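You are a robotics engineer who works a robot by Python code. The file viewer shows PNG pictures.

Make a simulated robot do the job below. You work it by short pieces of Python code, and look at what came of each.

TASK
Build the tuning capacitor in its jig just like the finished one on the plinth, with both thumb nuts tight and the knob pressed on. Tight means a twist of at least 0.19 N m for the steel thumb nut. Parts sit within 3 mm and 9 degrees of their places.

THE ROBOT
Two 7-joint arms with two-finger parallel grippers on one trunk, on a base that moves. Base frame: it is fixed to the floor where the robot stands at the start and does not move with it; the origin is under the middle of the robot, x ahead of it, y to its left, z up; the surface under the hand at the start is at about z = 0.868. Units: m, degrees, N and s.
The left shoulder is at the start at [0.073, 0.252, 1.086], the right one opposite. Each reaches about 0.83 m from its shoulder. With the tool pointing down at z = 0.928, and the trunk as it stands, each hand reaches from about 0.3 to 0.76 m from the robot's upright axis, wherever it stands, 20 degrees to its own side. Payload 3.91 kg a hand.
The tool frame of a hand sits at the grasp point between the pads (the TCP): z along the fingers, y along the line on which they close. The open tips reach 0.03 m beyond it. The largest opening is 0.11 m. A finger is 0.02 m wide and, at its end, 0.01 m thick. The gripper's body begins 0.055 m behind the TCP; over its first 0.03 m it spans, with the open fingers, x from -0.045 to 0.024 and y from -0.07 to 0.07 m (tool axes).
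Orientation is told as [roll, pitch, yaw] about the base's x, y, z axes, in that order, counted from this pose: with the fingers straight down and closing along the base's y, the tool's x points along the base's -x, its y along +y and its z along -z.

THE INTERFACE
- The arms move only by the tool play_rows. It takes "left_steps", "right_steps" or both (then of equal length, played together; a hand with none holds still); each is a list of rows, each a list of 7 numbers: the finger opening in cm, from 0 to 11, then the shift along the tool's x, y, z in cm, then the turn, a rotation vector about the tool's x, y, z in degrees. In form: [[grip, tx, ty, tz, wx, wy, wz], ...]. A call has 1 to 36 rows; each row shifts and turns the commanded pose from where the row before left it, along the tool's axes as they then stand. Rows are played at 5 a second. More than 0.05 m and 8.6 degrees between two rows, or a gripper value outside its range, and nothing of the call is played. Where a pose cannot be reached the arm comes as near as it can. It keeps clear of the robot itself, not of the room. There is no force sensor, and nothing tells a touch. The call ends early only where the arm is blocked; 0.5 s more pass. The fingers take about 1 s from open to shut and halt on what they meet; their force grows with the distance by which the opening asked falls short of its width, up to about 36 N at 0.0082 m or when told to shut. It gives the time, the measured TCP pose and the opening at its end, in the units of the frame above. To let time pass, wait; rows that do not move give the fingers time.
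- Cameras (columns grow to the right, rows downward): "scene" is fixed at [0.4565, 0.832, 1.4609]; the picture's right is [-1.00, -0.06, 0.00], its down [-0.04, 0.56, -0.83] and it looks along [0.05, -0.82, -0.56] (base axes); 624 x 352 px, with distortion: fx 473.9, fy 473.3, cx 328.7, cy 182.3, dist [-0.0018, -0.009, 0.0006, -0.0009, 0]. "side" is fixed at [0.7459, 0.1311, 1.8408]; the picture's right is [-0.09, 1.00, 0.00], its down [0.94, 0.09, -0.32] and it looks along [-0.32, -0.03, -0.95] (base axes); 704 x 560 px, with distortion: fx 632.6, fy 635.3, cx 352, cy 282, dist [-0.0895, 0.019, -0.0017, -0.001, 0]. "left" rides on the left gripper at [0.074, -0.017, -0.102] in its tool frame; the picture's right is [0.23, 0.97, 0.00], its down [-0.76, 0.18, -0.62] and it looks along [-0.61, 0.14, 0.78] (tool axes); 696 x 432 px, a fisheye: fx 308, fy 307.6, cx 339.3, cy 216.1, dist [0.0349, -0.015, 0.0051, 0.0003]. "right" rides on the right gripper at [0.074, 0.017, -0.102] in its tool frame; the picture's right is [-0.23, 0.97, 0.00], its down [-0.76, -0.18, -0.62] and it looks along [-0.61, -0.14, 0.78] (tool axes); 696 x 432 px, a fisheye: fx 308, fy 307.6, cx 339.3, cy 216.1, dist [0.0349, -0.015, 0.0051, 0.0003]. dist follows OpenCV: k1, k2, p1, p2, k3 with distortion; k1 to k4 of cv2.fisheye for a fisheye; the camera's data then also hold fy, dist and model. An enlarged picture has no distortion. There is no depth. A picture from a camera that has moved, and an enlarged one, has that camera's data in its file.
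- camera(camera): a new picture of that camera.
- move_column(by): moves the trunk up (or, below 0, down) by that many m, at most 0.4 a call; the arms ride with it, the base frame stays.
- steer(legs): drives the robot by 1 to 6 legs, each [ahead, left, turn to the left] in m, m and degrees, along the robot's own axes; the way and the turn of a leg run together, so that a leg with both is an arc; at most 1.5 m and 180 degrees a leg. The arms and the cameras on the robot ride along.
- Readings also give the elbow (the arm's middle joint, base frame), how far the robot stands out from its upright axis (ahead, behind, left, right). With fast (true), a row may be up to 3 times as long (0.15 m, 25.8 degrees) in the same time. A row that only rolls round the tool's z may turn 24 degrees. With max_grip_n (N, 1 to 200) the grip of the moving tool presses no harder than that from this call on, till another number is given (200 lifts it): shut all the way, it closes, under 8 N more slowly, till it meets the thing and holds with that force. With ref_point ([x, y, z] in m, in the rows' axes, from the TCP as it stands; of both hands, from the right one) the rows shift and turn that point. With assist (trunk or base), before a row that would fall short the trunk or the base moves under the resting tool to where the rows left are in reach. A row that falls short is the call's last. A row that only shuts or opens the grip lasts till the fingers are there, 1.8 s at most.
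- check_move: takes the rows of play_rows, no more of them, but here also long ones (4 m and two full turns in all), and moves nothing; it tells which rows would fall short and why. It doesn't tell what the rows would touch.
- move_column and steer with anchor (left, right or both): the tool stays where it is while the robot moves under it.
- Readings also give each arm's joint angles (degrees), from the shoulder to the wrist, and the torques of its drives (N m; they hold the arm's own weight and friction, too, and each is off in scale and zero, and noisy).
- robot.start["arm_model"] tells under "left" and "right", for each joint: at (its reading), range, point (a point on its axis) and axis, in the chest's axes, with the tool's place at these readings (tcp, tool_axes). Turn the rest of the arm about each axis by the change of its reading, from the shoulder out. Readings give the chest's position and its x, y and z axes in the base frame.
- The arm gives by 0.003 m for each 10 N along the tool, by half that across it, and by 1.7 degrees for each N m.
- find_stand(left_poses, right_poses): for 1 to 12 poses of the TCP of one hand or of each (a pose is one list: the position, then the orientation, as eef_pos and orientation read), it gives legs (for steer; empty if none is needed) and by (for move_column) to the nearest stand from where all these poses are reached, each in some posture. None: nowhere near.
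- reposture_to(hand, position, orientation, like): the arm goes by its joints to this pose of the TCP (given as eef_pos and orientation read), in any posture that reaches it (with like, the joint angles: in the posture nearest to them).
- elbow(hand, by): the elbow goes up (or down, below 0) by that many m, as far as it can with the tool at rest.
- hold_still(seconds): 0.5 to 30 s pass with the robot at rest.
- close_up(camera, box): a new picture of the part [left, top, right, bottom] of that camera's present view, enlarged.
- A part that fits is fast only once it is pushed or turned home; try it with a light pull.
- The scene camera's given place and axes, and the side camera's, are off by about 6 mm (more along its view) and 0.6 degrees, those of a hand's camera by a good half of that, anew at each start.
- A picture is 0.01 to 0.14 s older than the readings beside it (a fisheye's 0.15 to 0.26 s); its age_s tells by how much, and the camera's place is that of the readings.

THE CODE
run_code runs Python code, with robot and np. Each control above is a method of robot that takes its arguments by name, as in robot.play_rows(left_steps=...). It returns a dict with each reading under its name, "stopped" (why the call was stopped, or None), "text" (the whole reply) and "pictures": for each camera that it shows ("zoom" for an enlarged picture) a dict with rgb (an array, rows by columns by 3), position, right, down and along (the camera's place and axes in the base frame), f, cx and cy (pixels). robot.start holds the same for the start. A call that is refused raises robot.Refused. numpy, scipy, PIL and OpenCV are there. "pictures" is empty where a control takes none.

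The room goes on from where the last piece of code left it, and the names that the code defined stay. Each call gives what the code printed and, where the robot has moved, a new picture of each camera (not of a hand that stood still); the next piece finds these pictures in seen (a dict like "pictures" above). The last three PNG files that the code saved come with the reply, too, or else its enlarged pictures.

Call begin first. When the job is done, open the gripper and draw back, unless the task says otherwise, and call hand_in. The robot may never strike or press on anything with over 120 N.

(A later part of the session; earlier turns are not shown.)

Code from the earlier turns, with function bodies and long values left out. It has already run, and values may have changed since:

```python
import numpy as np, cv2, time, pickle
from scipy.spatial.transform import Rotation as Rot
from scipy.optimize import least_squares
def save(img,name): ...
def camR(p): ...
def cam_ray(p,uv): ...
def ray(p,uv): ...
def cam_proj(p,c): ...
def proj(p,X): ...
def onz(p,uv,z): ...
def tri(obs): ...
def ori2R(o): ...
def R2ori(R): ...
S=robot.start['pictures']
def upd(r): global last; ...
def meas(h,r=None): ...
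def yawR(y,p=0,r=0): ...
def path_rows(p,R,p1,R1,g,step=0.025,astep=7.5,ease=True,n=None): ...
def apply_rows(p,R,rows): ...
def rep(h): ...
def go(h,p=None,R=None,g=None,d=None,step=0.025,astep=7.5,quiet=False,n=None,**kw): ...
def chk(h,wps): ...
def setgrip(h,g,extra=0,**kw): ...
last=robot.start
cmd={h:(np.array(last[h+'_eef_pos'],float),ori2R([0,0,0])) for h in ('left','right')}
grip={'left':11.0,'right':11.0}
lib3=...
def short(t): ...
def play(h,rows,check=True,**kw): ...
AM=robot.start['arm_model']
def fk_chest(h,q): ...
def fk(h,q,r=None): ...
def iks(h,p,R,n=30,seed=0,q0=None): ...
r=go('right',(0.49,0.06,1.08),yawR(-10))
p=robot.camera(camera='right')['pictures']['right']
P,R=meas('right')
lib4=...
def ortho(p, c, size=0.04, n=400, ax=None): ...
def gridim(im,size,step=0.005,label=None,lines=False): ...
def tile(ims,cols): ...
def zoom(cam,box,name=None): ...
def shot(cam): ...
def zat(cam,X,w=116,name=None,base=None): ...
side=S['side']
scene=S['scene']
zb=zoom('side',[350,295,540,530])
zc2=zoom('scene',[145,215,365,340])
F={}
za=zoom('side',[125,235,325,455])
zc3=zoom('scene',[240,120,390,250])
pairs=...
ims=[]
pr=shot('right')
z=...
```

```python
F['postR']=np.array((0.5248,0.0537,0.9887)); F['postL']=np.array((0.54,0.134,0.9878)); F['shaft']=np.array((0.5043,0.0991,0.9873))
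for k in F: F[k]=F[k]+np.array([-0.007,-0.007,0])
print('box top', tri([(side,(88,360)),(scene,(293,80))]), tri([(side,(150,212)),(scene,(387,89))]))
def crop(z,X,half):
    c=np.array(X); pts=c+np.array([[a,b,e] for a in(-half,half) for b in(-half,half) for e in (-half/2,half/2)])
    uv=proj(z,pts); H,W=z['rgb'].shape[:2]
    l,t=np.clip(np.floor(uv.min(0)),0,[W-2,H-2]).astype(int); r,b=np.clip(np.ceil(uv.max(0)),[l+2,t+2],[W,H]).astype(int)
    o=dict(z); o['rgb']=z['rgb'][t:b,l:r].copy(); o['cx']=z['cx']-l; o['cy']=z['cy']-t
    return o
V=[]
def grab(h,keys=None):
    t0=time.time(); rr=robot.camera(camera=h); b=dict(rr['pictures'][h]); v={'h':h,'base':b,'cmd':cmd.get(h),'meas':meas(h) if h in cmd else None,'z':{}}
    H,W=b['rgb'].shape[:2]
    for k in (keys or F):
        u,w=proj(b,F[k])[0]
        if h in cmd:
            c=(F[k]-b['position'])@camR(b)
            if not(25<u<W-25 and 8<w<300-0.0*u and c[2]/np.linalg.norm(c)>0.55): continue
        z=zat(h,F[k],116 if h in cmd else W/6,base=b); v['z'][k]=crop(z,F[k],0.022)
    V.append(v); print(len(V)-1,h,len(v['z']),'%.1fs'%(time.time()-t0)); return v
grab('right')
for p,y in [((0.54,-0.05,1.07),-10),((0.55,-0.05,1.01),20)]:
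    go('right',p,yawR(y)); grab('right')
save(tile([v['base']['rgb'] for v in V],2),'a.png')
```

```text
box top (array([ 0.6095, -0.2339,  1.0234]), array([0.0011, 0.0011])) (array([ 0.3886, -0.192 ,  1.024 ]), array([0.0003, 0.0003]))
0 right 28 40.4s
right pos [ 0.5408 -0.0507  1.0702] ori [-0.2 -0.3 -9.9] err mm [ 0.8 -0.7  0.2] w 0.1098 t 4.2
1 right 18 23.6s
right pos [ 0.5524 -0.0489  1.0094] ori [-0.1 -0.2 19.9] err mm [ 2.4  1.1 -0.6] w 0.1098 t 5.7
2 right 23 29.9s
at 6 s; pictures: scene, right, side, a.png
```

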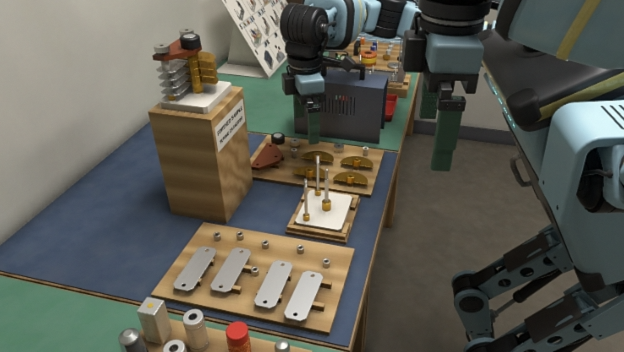

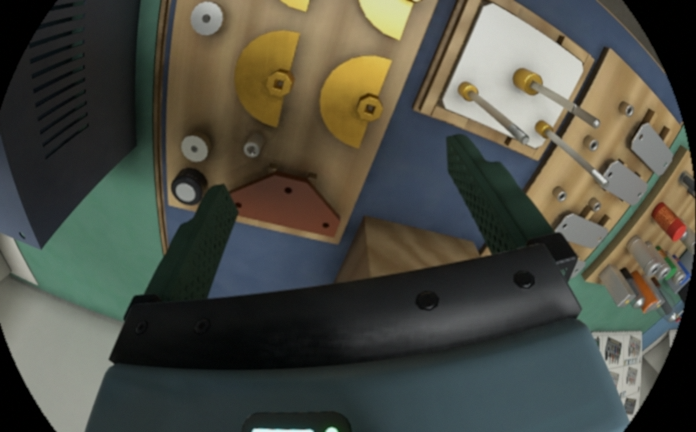

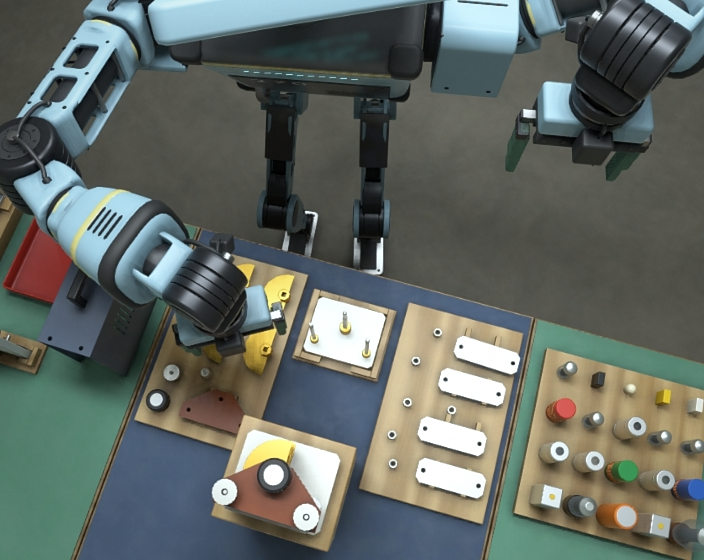

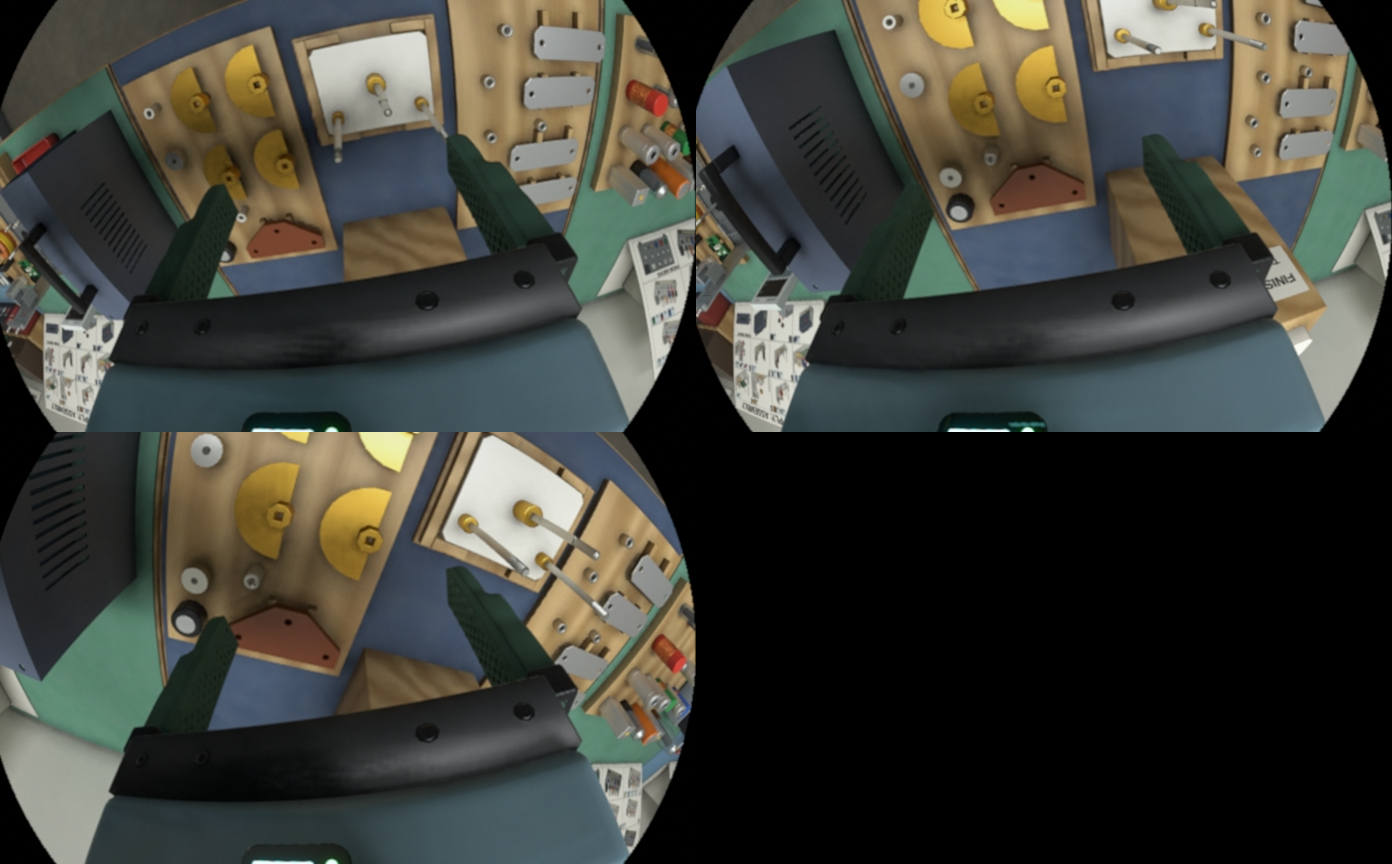

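```python
for p,y in [((0.52,-0.04,1.05),-50),((0.53,-0.04,1.05),-95),((0.53,0.10,1.06),-95),((0.56,0.10,1.06),-50)]:
    go('right',p,yawR(y)); grab('right')
v=V[1]
save(tile([gridim(ortho(v['z'][k],F[k],0.03,200),0.03,label=k) for k in v['z']],6),'a.png')
v=V[6]
save(tile([gridim(ortho(v['z'][k],F[k],0.03,200),0.03,label=k) for k in v['z']],6),'b.png')
save(tile([v['base']['rgb'] for v in V[3:]],2),'c.png')
```

```text
right pos [ 0.5208 -0.0398  1.0495] ori [  0.2  -0.3 -50.2] err mm [ 0.8  0.2 -0.5] w 0.1098 t 8.4
3 right 12 17.2s
right pos [ 0.5309 -0.0408  1.0514] ori [  0.2   0.1 -95.1] err mm [ 0.9 -0.8  1.4] w 0.1098 t 10.3
4 right 12 19.5s
time: 12.2
left_eef_pos: [0.3589, 0.342, 1.215]
left_orientation: [-0.1, 0.0, 0.0]
left_grip_width: 0.11
left_joint angles: [25.8, 128.4, 40.0, 104.6, -42.8, 105.3, -142.8]
left_joint torques: [7.84, 8.31, 4.77, -4.77, 0.0, -0.18, 0.06]
left_elbow: [0.1155, 0.5009, 1.3006]
right_eef_pos: [0.5317, 0.0922, 1.0602]
right_orientation: [0.2, 0.1, -94.9]
right_grip_width: 0.1098
right_joint angles: [142.2, -9.3, -92.4, 54.5, -69.6, 97.3, -20.5]
right_joint torques: [20.86, 2.42, 7.61, -3.04, 0.16, -0.04, 0.04]
right_elbow: [0.3747, -0.1679, 1.1981]
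right hand out of reach, approached as far as the arm can: row 8 (row 8: the arm would meet the robot's body; short by 0.007 m and 0.0 degrees)
right joints allow a turn about the tool's z of: [10.0, -150.0]
trunk travel left (down, up): [-0.35, 0.164]
robot x, y, heading: [0.0001, -0.0003, -0.2]
stands out: [0.602, 0.307, 0.582, 0.315]
chest position: [0.0572, -0.0002, 1.0944]
chest axes: [[0.8579, 0.0001, -0.5138], [0.0, 1.0, 0.0002], [0.5138, -0.0002, 0.8579]]
Traceback (most recent call last):
  File "code11", line 3, in <module>
    go('right',p,yawR(y)); grab('right')
    ~~^^^^^^^^^^^^^^^^^^^
RuntimeError: stopped
at 12 s; pictures: scene, right, side, 152_zoom.png, 153_zoom.png, 154_zoom.png
```

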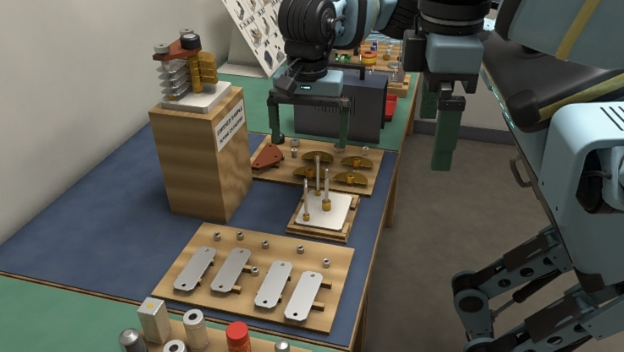

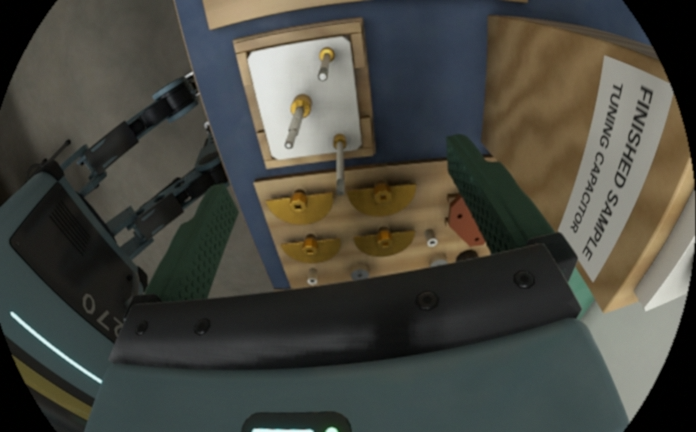

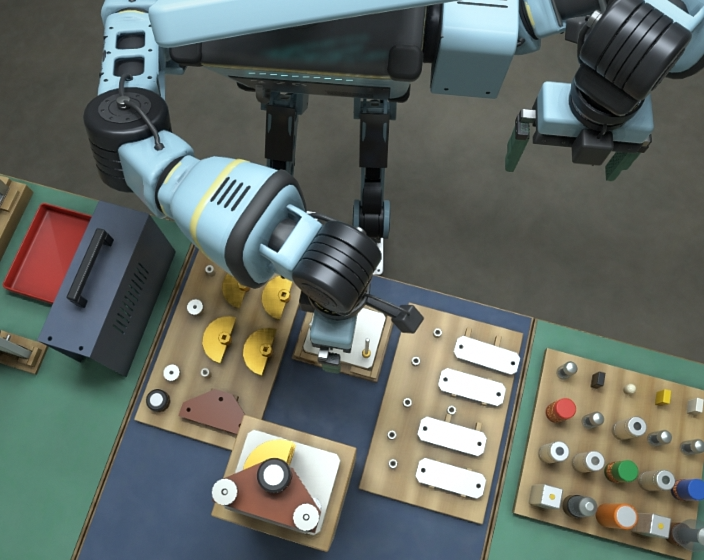

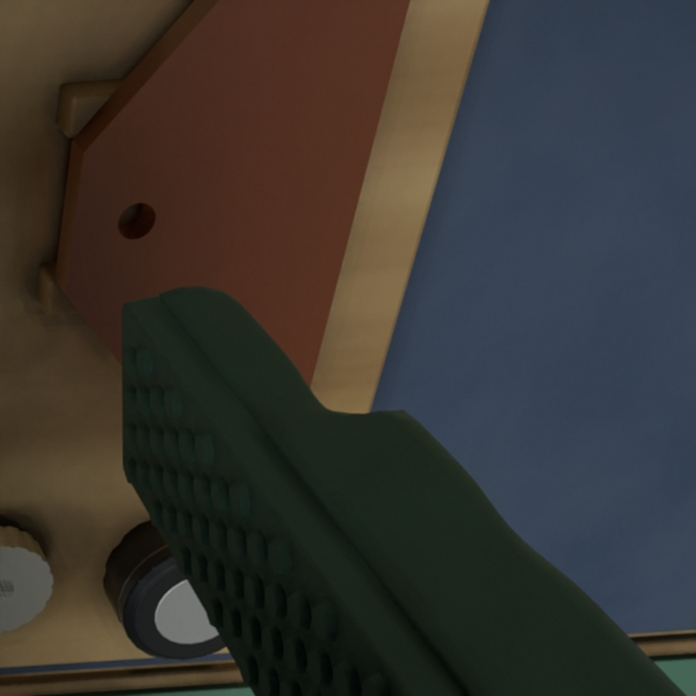

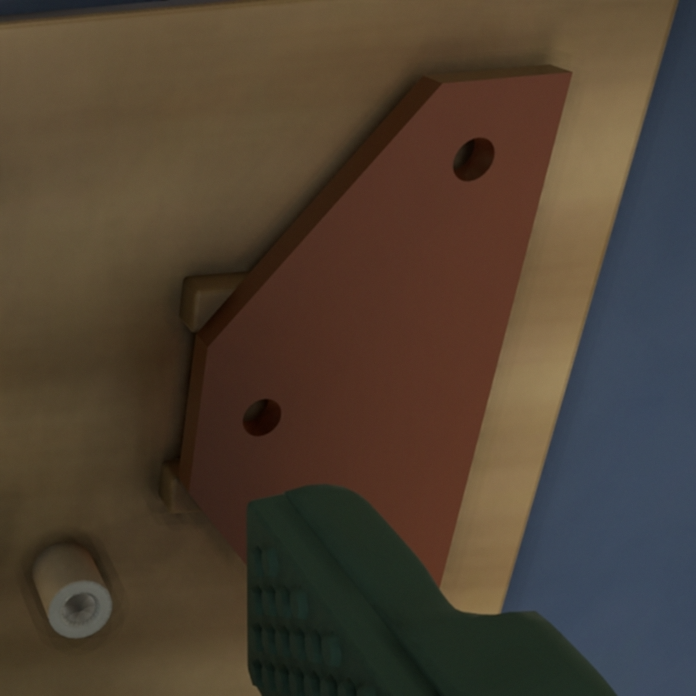

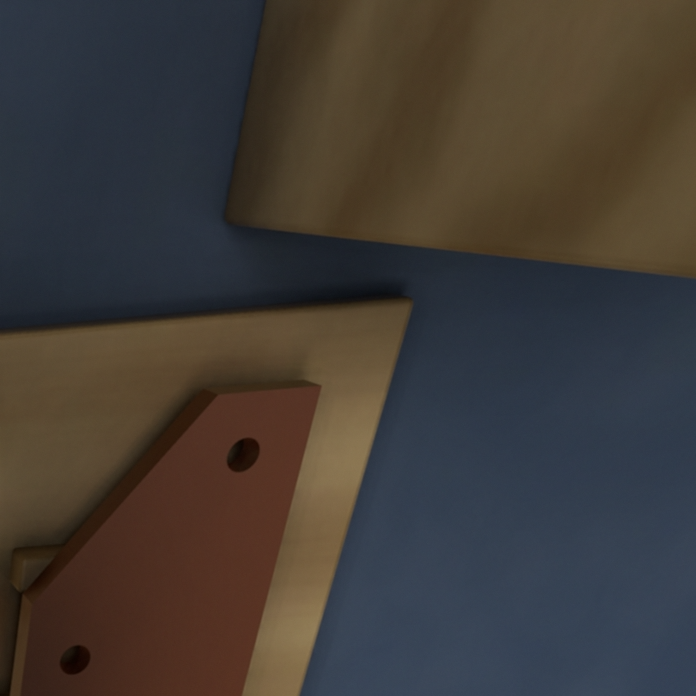

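```python
r=upd(robot.move_column(by=0.13)); print(r['text'])
print(robot.find_stand(left_poses=[[0.53,0.04,0.93,0,0,-10],[0.53,0.09,1.05,0,0,80],[0.71,0.3,0.91,0,0,80],[0.69,0.18,0.91,0,0,-10]],right_poses=[[0.53,0.13,1.05,0,0,-10],[0.53,0.09,1.05,0,0,-100],[0.63,-0.17,0.92,0,0,-10],[0.42,-0.13,0.92,0,0,-10]])['text'])
```

```text
time: 14.4
left_eef_pos: [0.3607, 0.342, 1.3424]
left_orientation: [-0.1, 0.0, 0.0]
left_grip_width: 0.11
left_joint angles: [3.2, 131.2, 40.2, 99.8, -45.3, 101.6, -146.0]
left_joint torques: [10.29, 8.18, 5.63, -4.89, 0.07, -0.12, 0.06]
left_elbow: [0.101, 0.4908, 1.4508]
right_eef_pos: [0.5301, 0.0929, 1.2012]
right_orientation: [1.5, 0.3, -95.0]
right_grip_width: 0.1098
right_joint angles: [123.3, -14.7, -88.9, 39.3, -77.3, 100.2, -29.8]
right_joint torques: [20.44, 2.99, 6.06, -2.02, 0.26, 0.07, 0.07]
right_elbow: [0.33, -0.1416, 1.3233]
trunk travel left (down, up): [-0.48, 0.034]
robot x, y, heading: [0.0002, -0.0003, -0.2]
stands out: [0.6, 0.28, 0.571, 0.319]
chest position: [0.0136, 0.0006, 1.2304]
chest axes: [[0.9645, -0.0001, -0.2639], [0.0001, 1.0, -0.0001], [0.2639, 0.0001, 0.9645]]
legs: [[0.15, 0.075, 0.0], [0.0, 0.0, -15.0]]
by: -0.1
at 14 s; pictures: scene, right, left, side
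```

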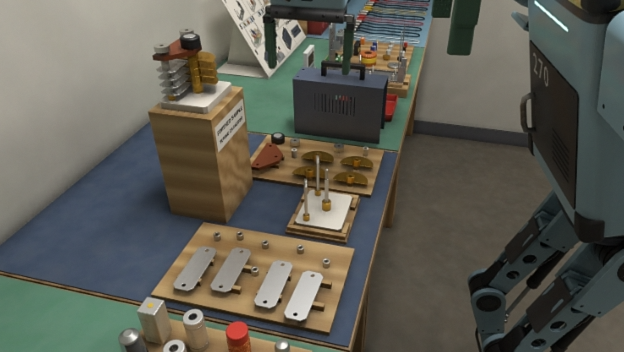

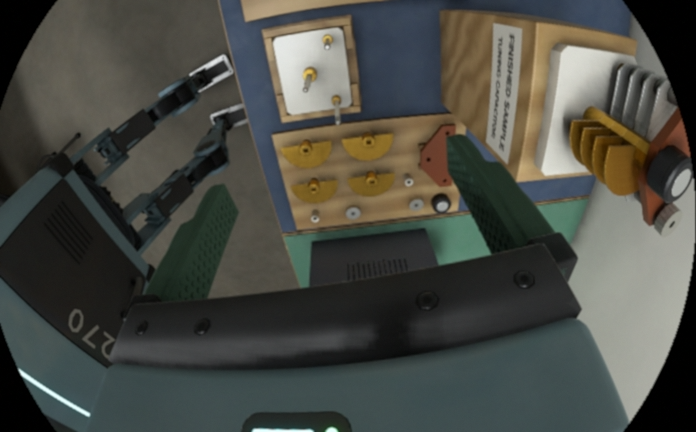

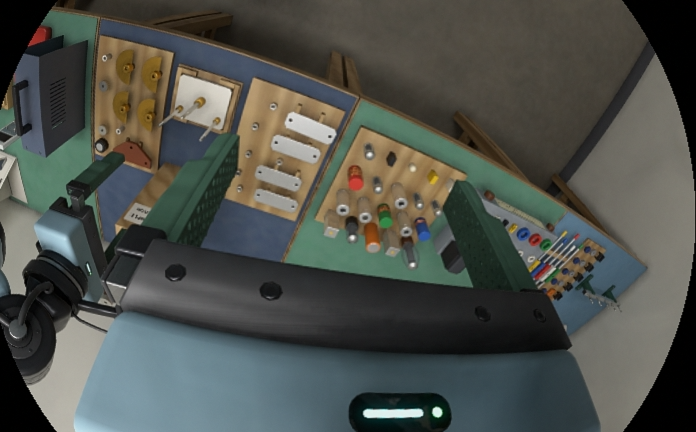

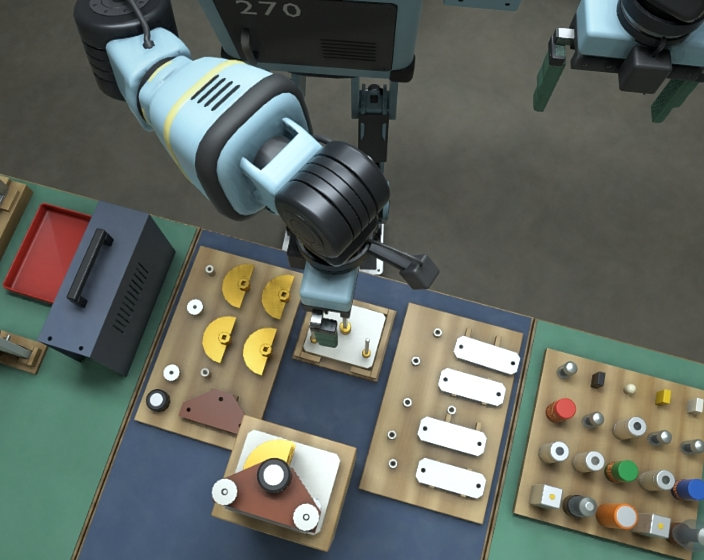

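```python
for h in cmd: cmd[h]=meas(h)
zoom('right',[540,40,696,240],'a.png')
go('right',(0.50,0.0,1.17),yawR(-10))
chk('right',[((0.55,0.02,1.17),yawR(0,-45))])
chk('right',[((0.56,0.02,1.16),yawR(0,-60))])
```

```text
right pos [ 0.4977 -0.      1.173 ] ori [ 0.1 -0.4 -9.8] err mm [-2.3 -0.   3. ] w 0.1098 t 17.5
every row is in reach
every row is in reach
at 18 s; pictures: scene, right, side, a.png
```

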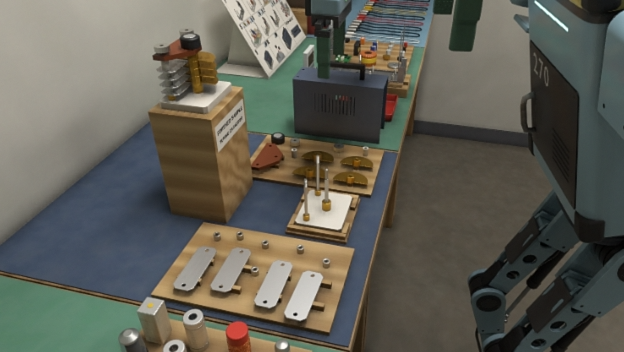

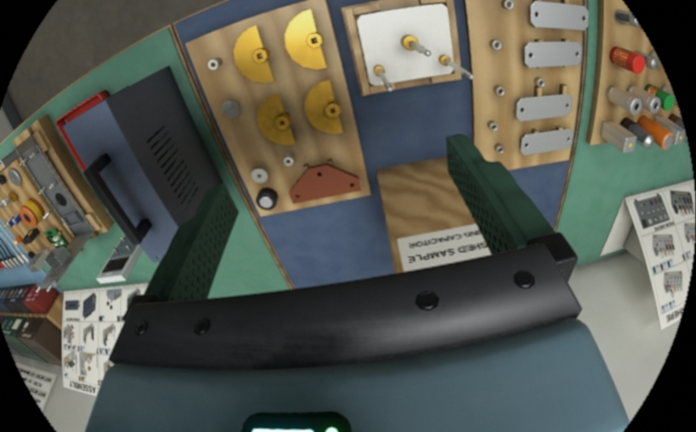

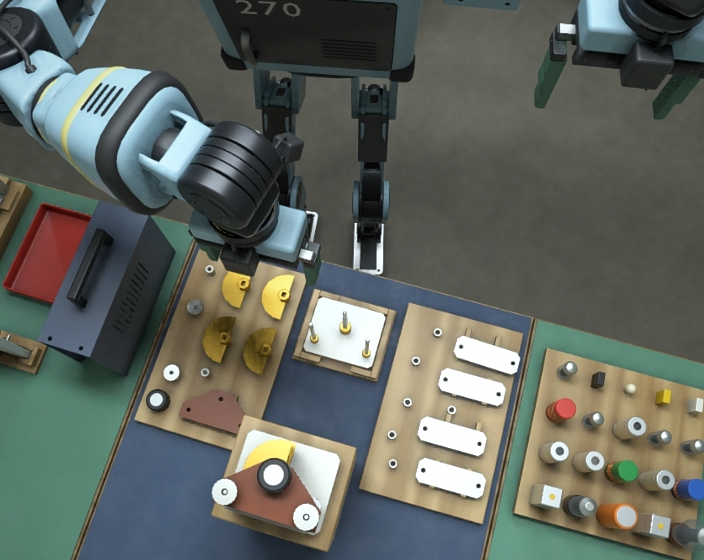

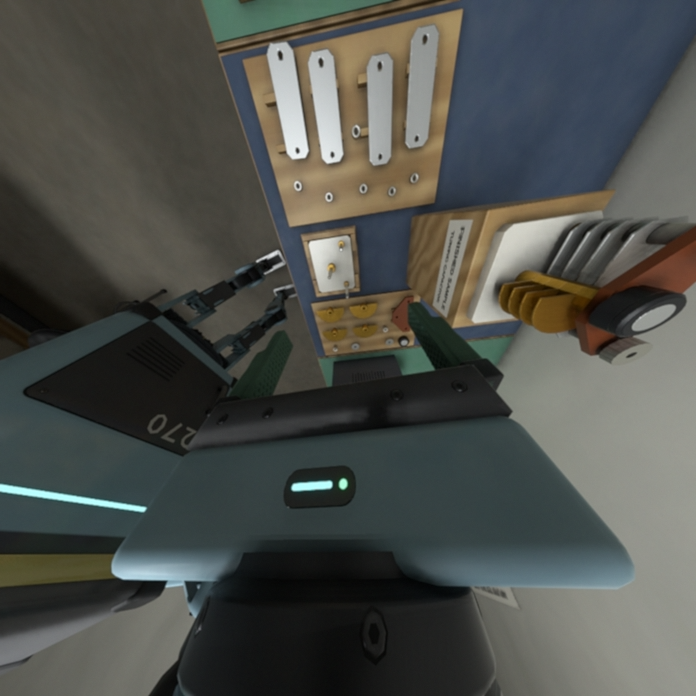

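```python
go('right',(0.595,0.05,1.175),yawR(-5,-60))
b=shot('right')
zsamp=zat('right',(0.735,0.05,1.16),130,'a.png',b)
save(np.rot90(zsamp['rgb'],2),'a.png')
```

```text
right pos [0.5919 0.049  1.1756] ori [ -0.3 -60.4  -4.7] err mm [-3.1 -1.   0.6] w 0.1098 t 20.2
at 20 s; pictures: scene, right, side, a.png
```

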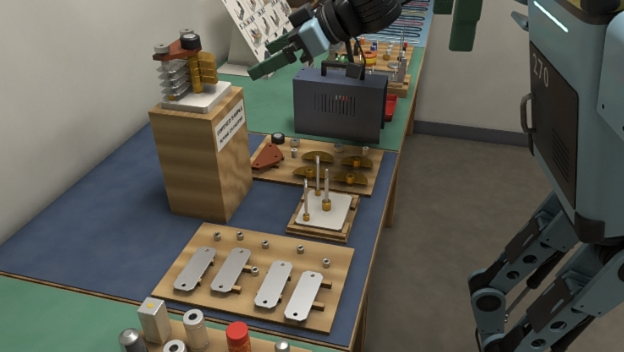

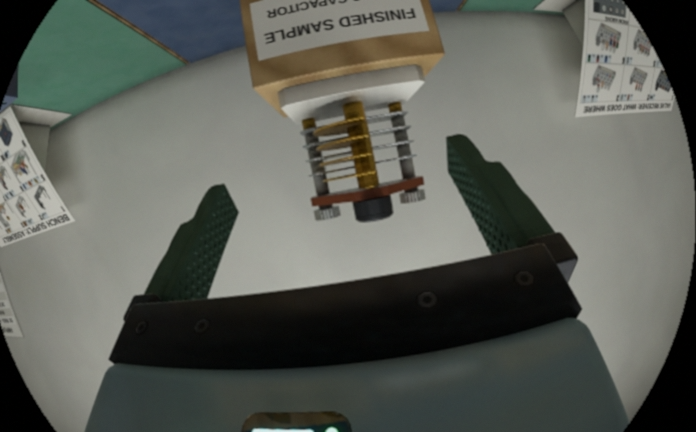

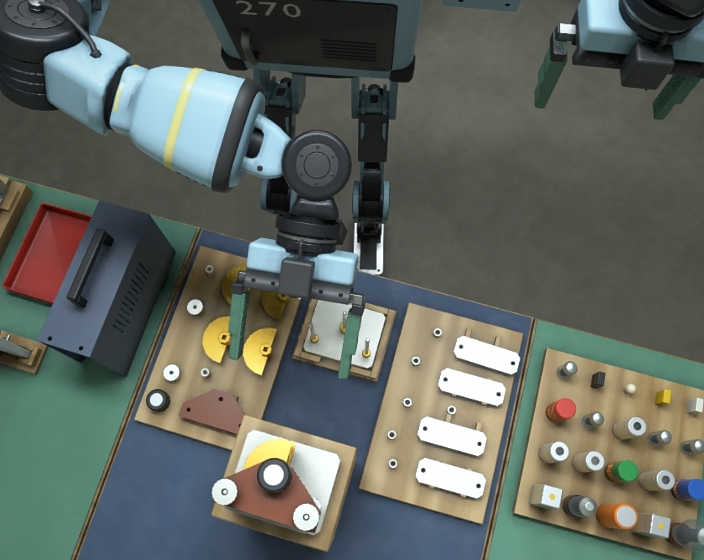

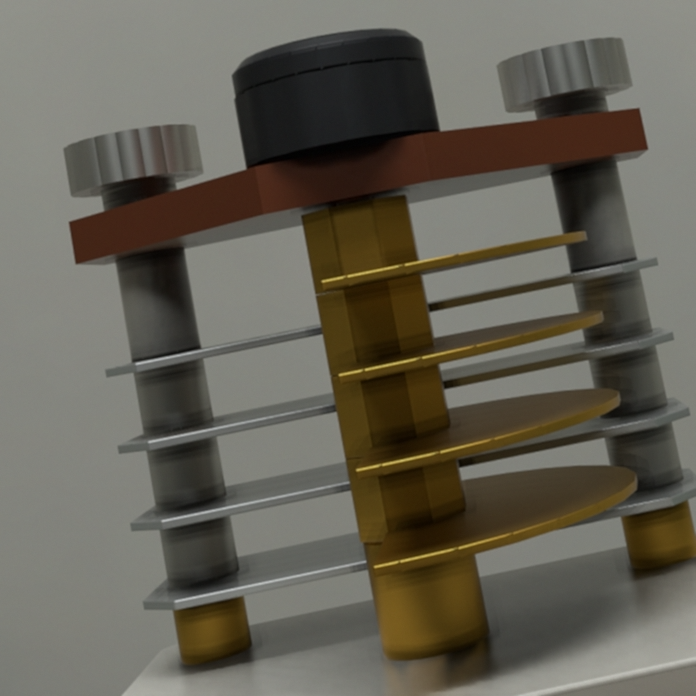

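```python
zs2=zat('right',(0.735,0.05,1.16),170,None,b)
yj=np.radians(-10.7); ex=np.array([np.cos(yj),np.sin(yj),0]); ey=np.array([-np.sin(yj),np.cos(yj),0]); ez=np.array([0,0,1.])
c=np.array([0.7574,0.0442,1.16])
save(gridim(ortho(zs2,c,0.125,1000,(-ey,-ez)),0.125,0.01,lines=True),'a.png')
go('right',(0.42,-0.12,1.17),yawR(-10))
r=upd(robot.steer(legs=[[0.09,0.09,0]])); print(r['text'])
```

```text
right pos [ 0.4184 -0.119   1.1714] ori [  0.   -0.2 -10. ] err mm [-1.6  1.   1.4] w 0.1098 t 23.0
time: 24.8
left_eef_pos: [0.45, 0.4305, 1.3444]
left_orientation: [-0.1, 0.0, 0.0]
left_grip_width: 0.11
left_joint angles: [3.5, 131.4, 40.4, 99.5, -45.2, 102.0, -146.1]
left_joint torques: [9.71, 8.71, 5.18, -5.05, 0.06, -0.02, 0.01]
left_elbow: [0.1918, 0.5795, 1.4508]
right_eef_pos: [0.5082, -0.0294, 1.17]
right_orientation: [-0.1, -0.2, -10.0]
right_grip_width: 0.1098
right_joint angles: [121.9, 32.6, -86.4, 106.8, -73.2, 97.8, -94.3]
right_joint torques: [18.04, -1.85, 10.11, -1.99, 0.29, 0.14, -0.04]
right_elbow: [0.404, -0.3193, 1.3096]
trunk travel left (down, up): [-0.479, 0.035]
robot x, y, heading: [0.0892, 0.0873, 0.1]
stands out: [0.466, 0.28, 0.571, 0.468]
chest position: [0.1009, 0.0892, 1.2308]
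chest axes: [[0.9638, -0.0002, -0.2666], [0.0, 1.0, -0.0006], [0.2666, 0.0006, 0.9638]]
at 25 s; pictures: scene, right, left, side, a.png
```

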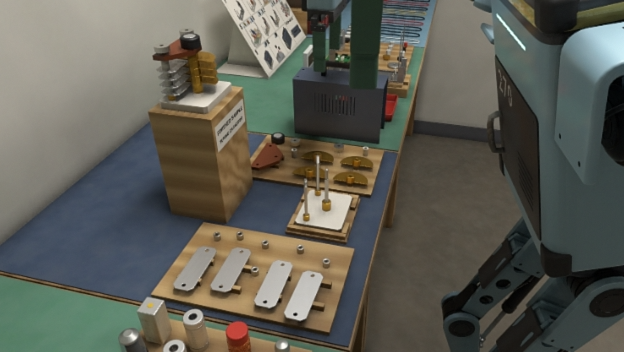

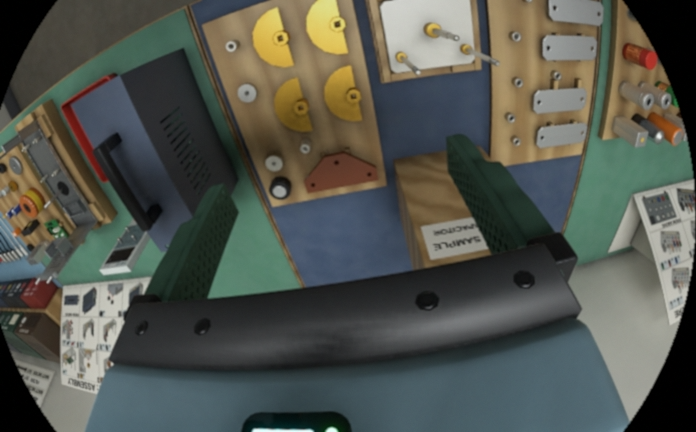

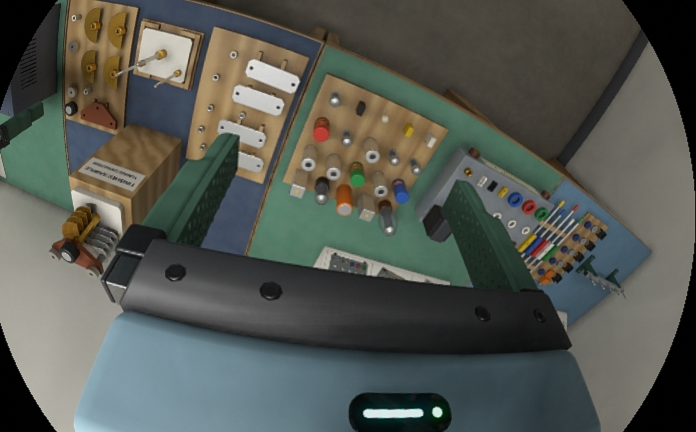

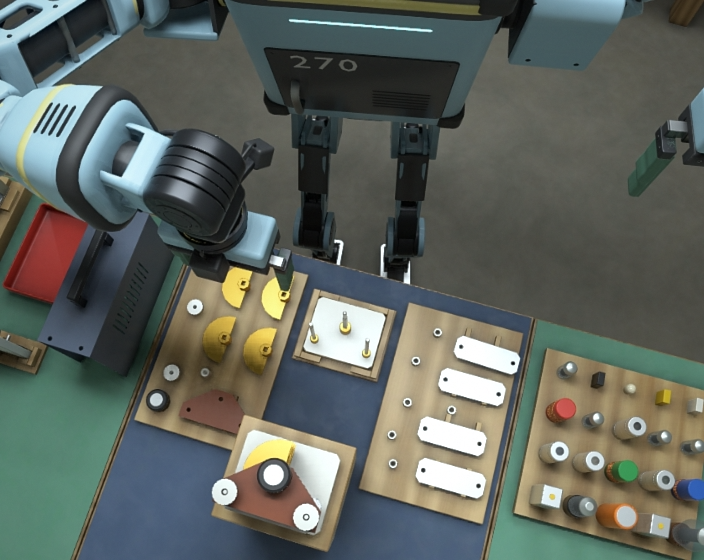

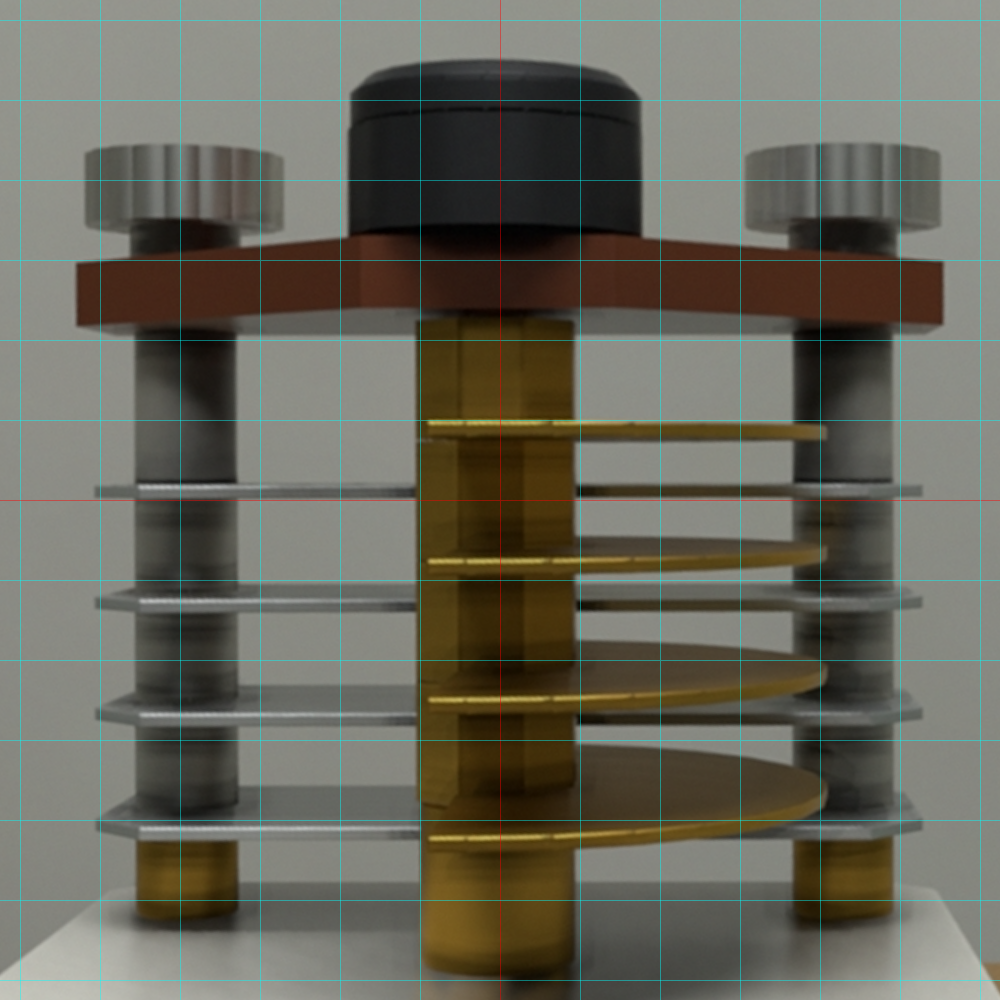

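```python
for h in cmd: cmd[h]=meas(h)
Vold=V; V=[]
for p,R in [((0.53,-0.05,1.06),yawR(-10)),((0.53,-0.06,0.99),yawR(-10)),((0.50,-0.05,1.03),yawR(-60)),((0.55,0.09,1.06),yawR(-55)),((0.53,0.09,1.05),yawR(-100)),((0.55,0.09,1.06),yawR(-10))]:
    go('right',p,R); grab('right')
save(tile([v['base']['rgb'] for v in V],2),'a.png')
v=V[1]
save(tile([gridim(ortho(v['z'][k],F[k],0.03,200),0.03,label=k) for k in v['z']],6),'b.png')
v=V[5]
save(tile([gridim(ortho(v['z'][k],F[k],0.03,200),0.03,label=k) for k in v['z']],6),'c.png')
```

```text
right pos [ 0.5284 -0.0505  1.0619] ori [ -0.1  -0.2 -10. ] err mm [-1.6 -0.5  1.9] w 0.1098 t 26.7
0 right 21 28.0s
right pos [ 0.5282 -0.0615  0.9926] ori [ -0.1  -0.2 -10. ] err mm [-1.8 -1.5  2.6] w 0.1098 t 28.1
1 right 15 21.5s
right pos [ 0.4982 -0.0515  1.0311] ori [  0.3  -0.1 -60.2] err mm [-1.8 -1.5  1.1] w 0.1098 t 30.3
2 right 12 19.1s
right pos [0.5486 0.0889 1.061 ] ori [  0.1   0.2 -55. ] err mm [-1.4 -1.1  1. ] w 0.1098 t 32.4
3 right 18 29.6s
right pos [0.5291 0.0877 1.0522] ori [  0.1   0.2 -99.8] err mm [-0.9 -2.3  2.2] w 0.1098 t 34.4
4 right 15 26.3s
right pos [0.548  0.0891 1.0612] ori [  0.1   0.1 -10.1] err mm [-2.  -0.9  1.2] w 0.1098 t 37.6
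5 right 26 46.4s
at 38 s; pictures: scene, right, side, a.png, b.png, c.png
```

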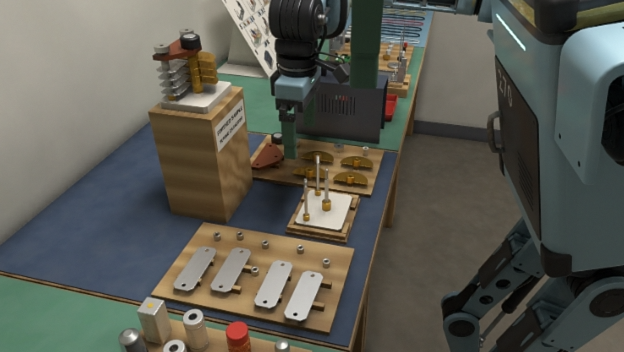

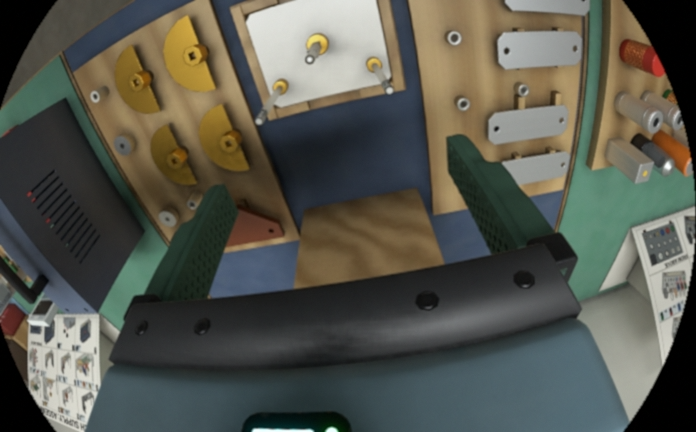

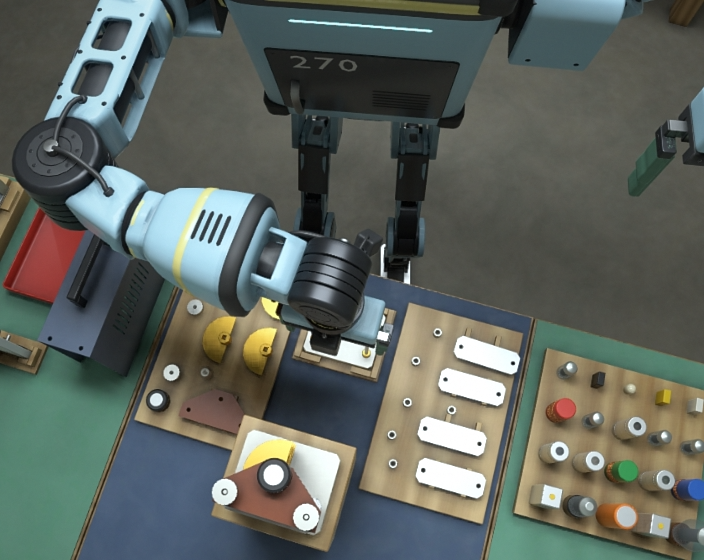

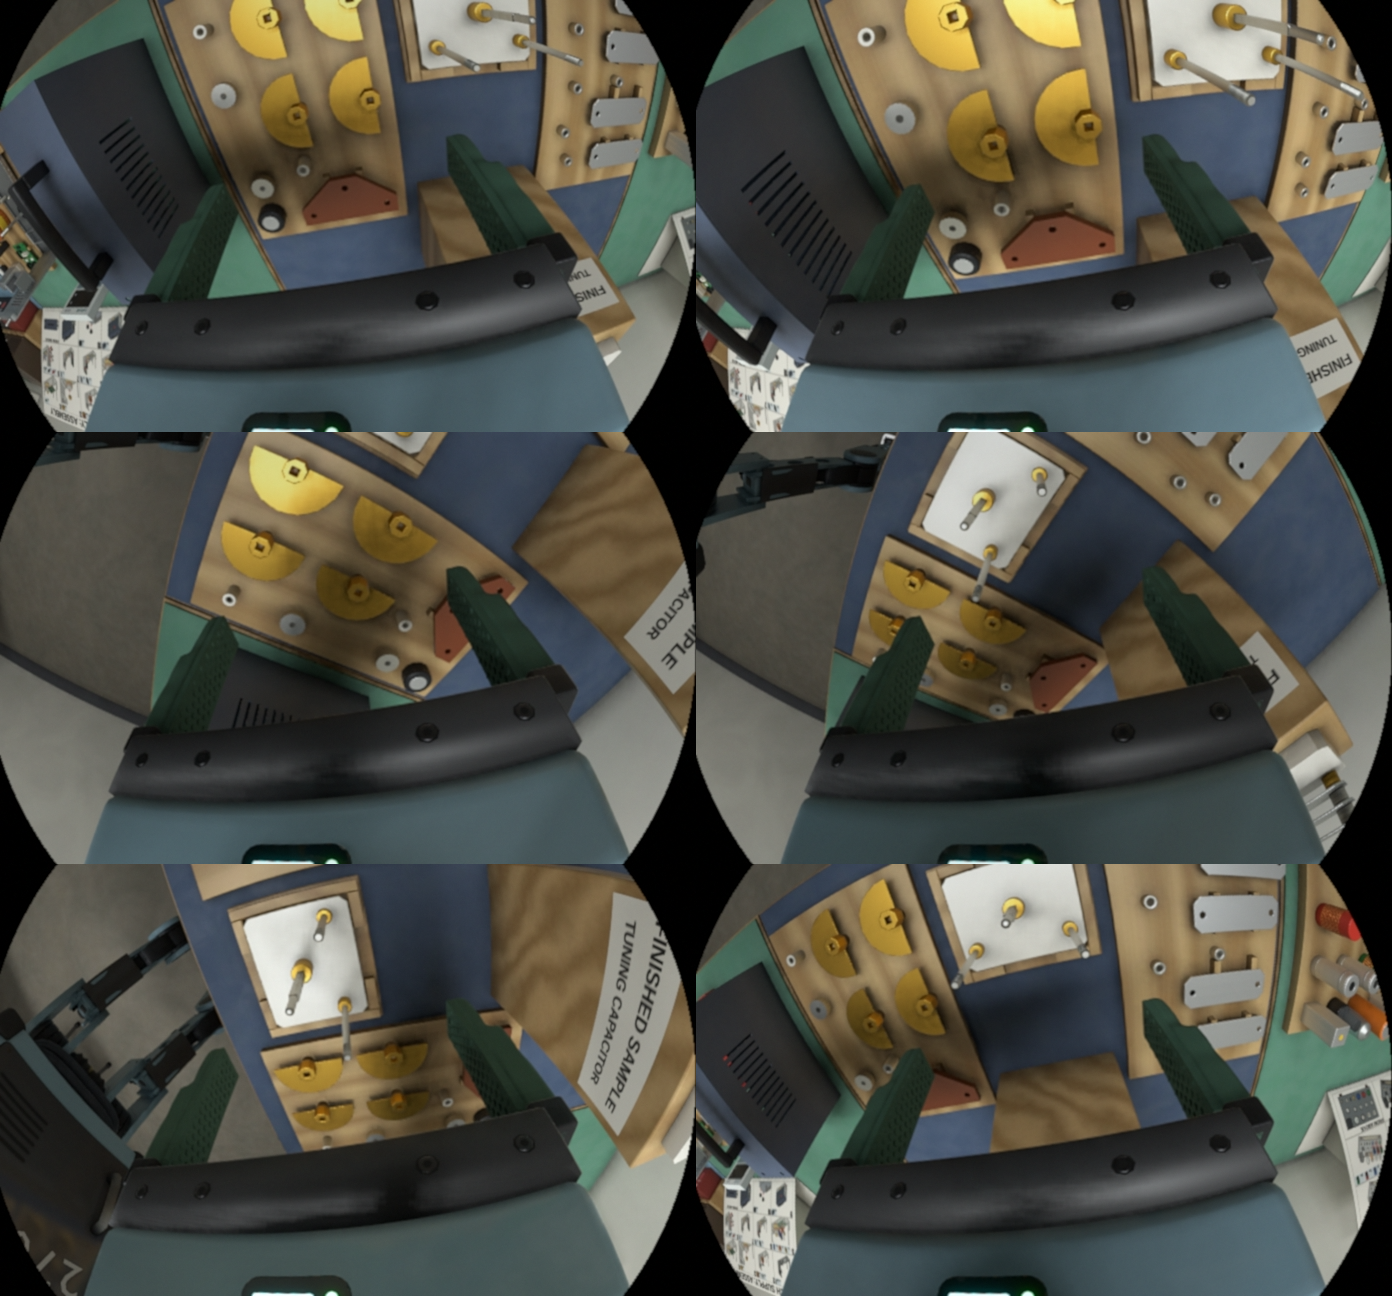

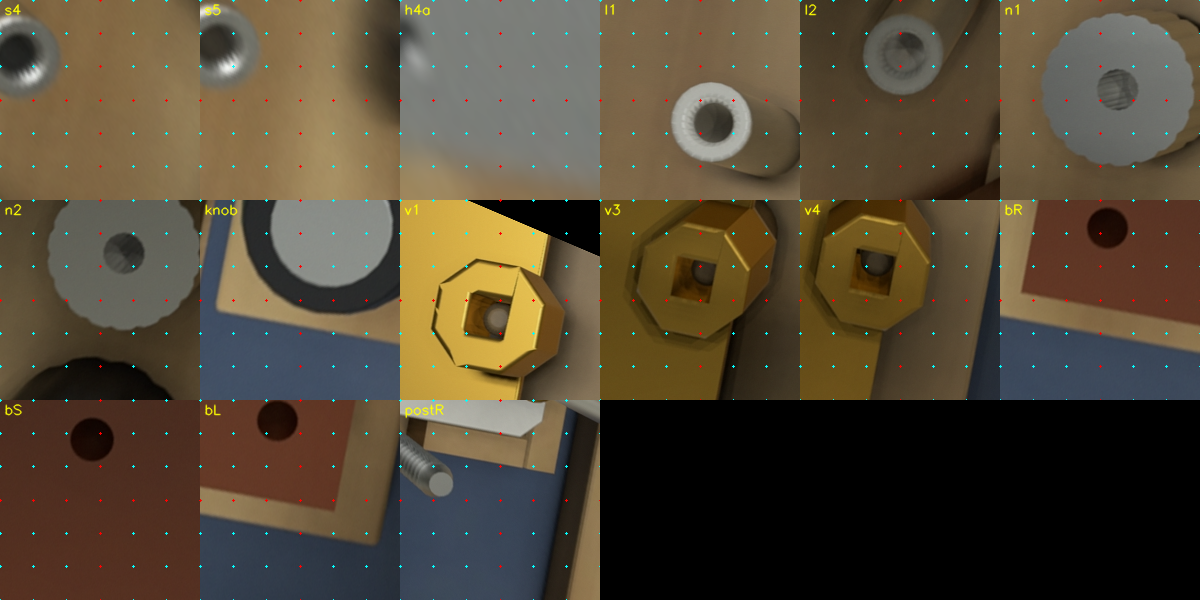

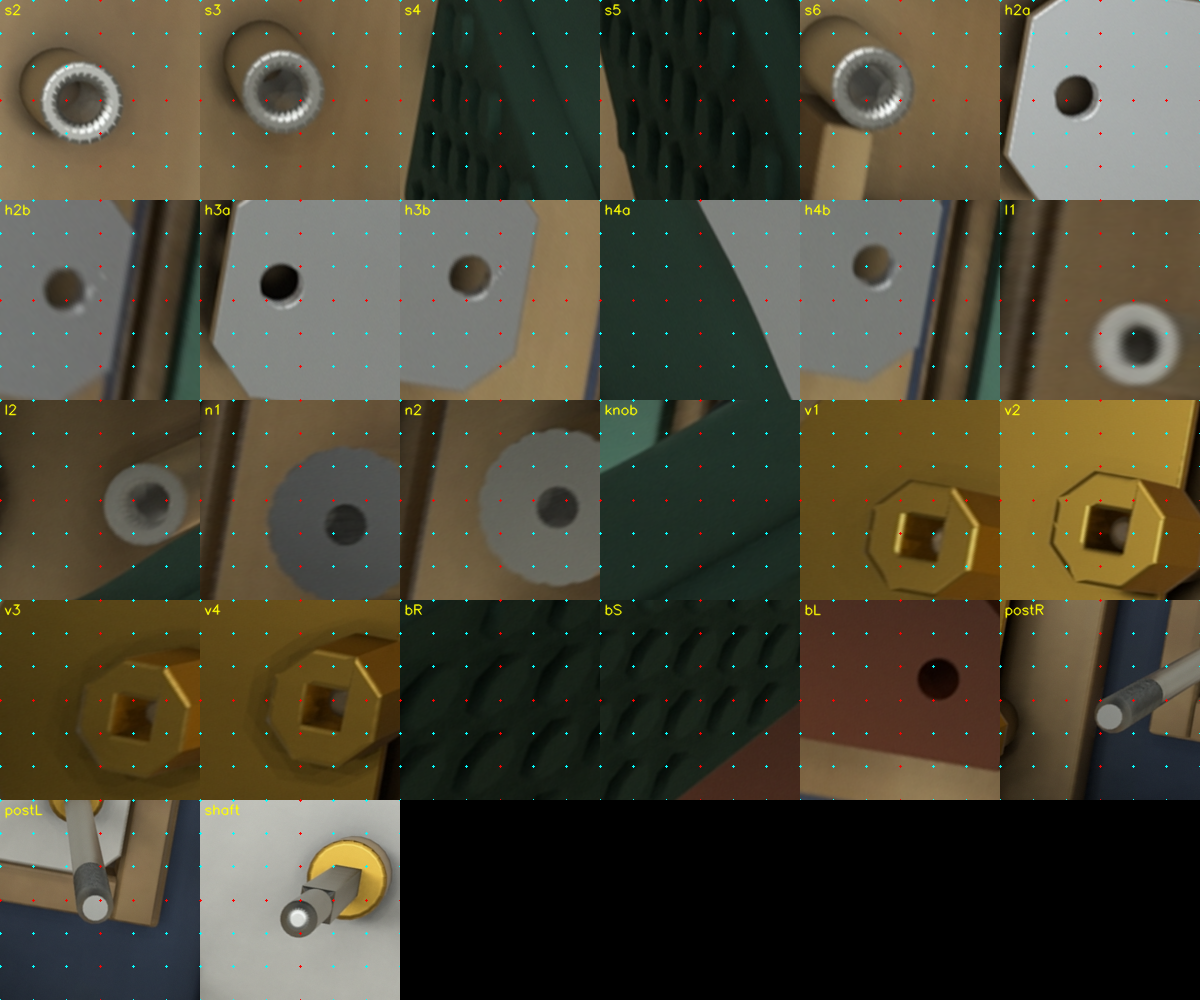

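```python
for p,R in [((0.56,0.10,1.06),yawR(25)),((0.57,0.07,1.06),yawR(-10,-20))]:
    go('right',p,R); grab('right')
go('right',(0.47,-0.17,1.17),yawR(-10))
go('left',(0.52,0.30,1.12),yawR(-10))
for p,R in [((0.55,0.25,1.03),yawR(-10)),((0.63,0.27,0.99),yawR(-10)),((0.59,0.27,1.0),yawR(35)),((0.60,0.28,1.02),yawR(80))]:
    go('left',p,R); grab('left')
save(tile([v['base']['rgb'] for v in V[6:]],2),'a.png')
```

```text
right pos [0.5589 0.0991 1.0616] ori [ 0.2  0.2 25.1] err mm [-1.1 -0.9  1.6] w 0.1098 t 39.3
6 right 25 42.8s
right pos [0.5691 0.0684 1.0619] ori [  0.4 -20.1 -10.1] err mm [-0.9 -1.6  1.9] w 0.1098 t 41.2
7 right 18 32.9s
right pos [ 0.468  -0.1715  1.1718] ori [ 0.   0.  -9.8] err mm [-2.  -1.5  1.8] w 0.1098 t 44.3
left pos [0.5178 0.2998 1.1213] ori [ 0.1 -0.1 -9.8] err mm [-2.2 -0.2  1.3] w 0.11 t 47.4
left pos [0.5478 0.2513 1.0316] ori [ 0.  -0.1 -9.8] err mm [-2.2  1.3  1.6] w 0.11 t 49.3
8 left 20 33.9s
Traceback (most recent call last):
  File "code17", line 7, in <module>
    go('left',p,R); grab('left')
    ~~^^^^^^^^^^^^
RuntimeError: check: left hand would fall short: row 4, 5, 6 (row 4: joint 1, 2 at its end (1 is at the shoulder); short by 0.006 m and 0.0 degrees; another posture of the arm reaches the last pose; with assist the robot looks for a place from which the rows are in reach)
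at 49 s; pictures: scene, right, left, side, 376_zoom.png, 377_zoom.png, 378_zoom.png
```

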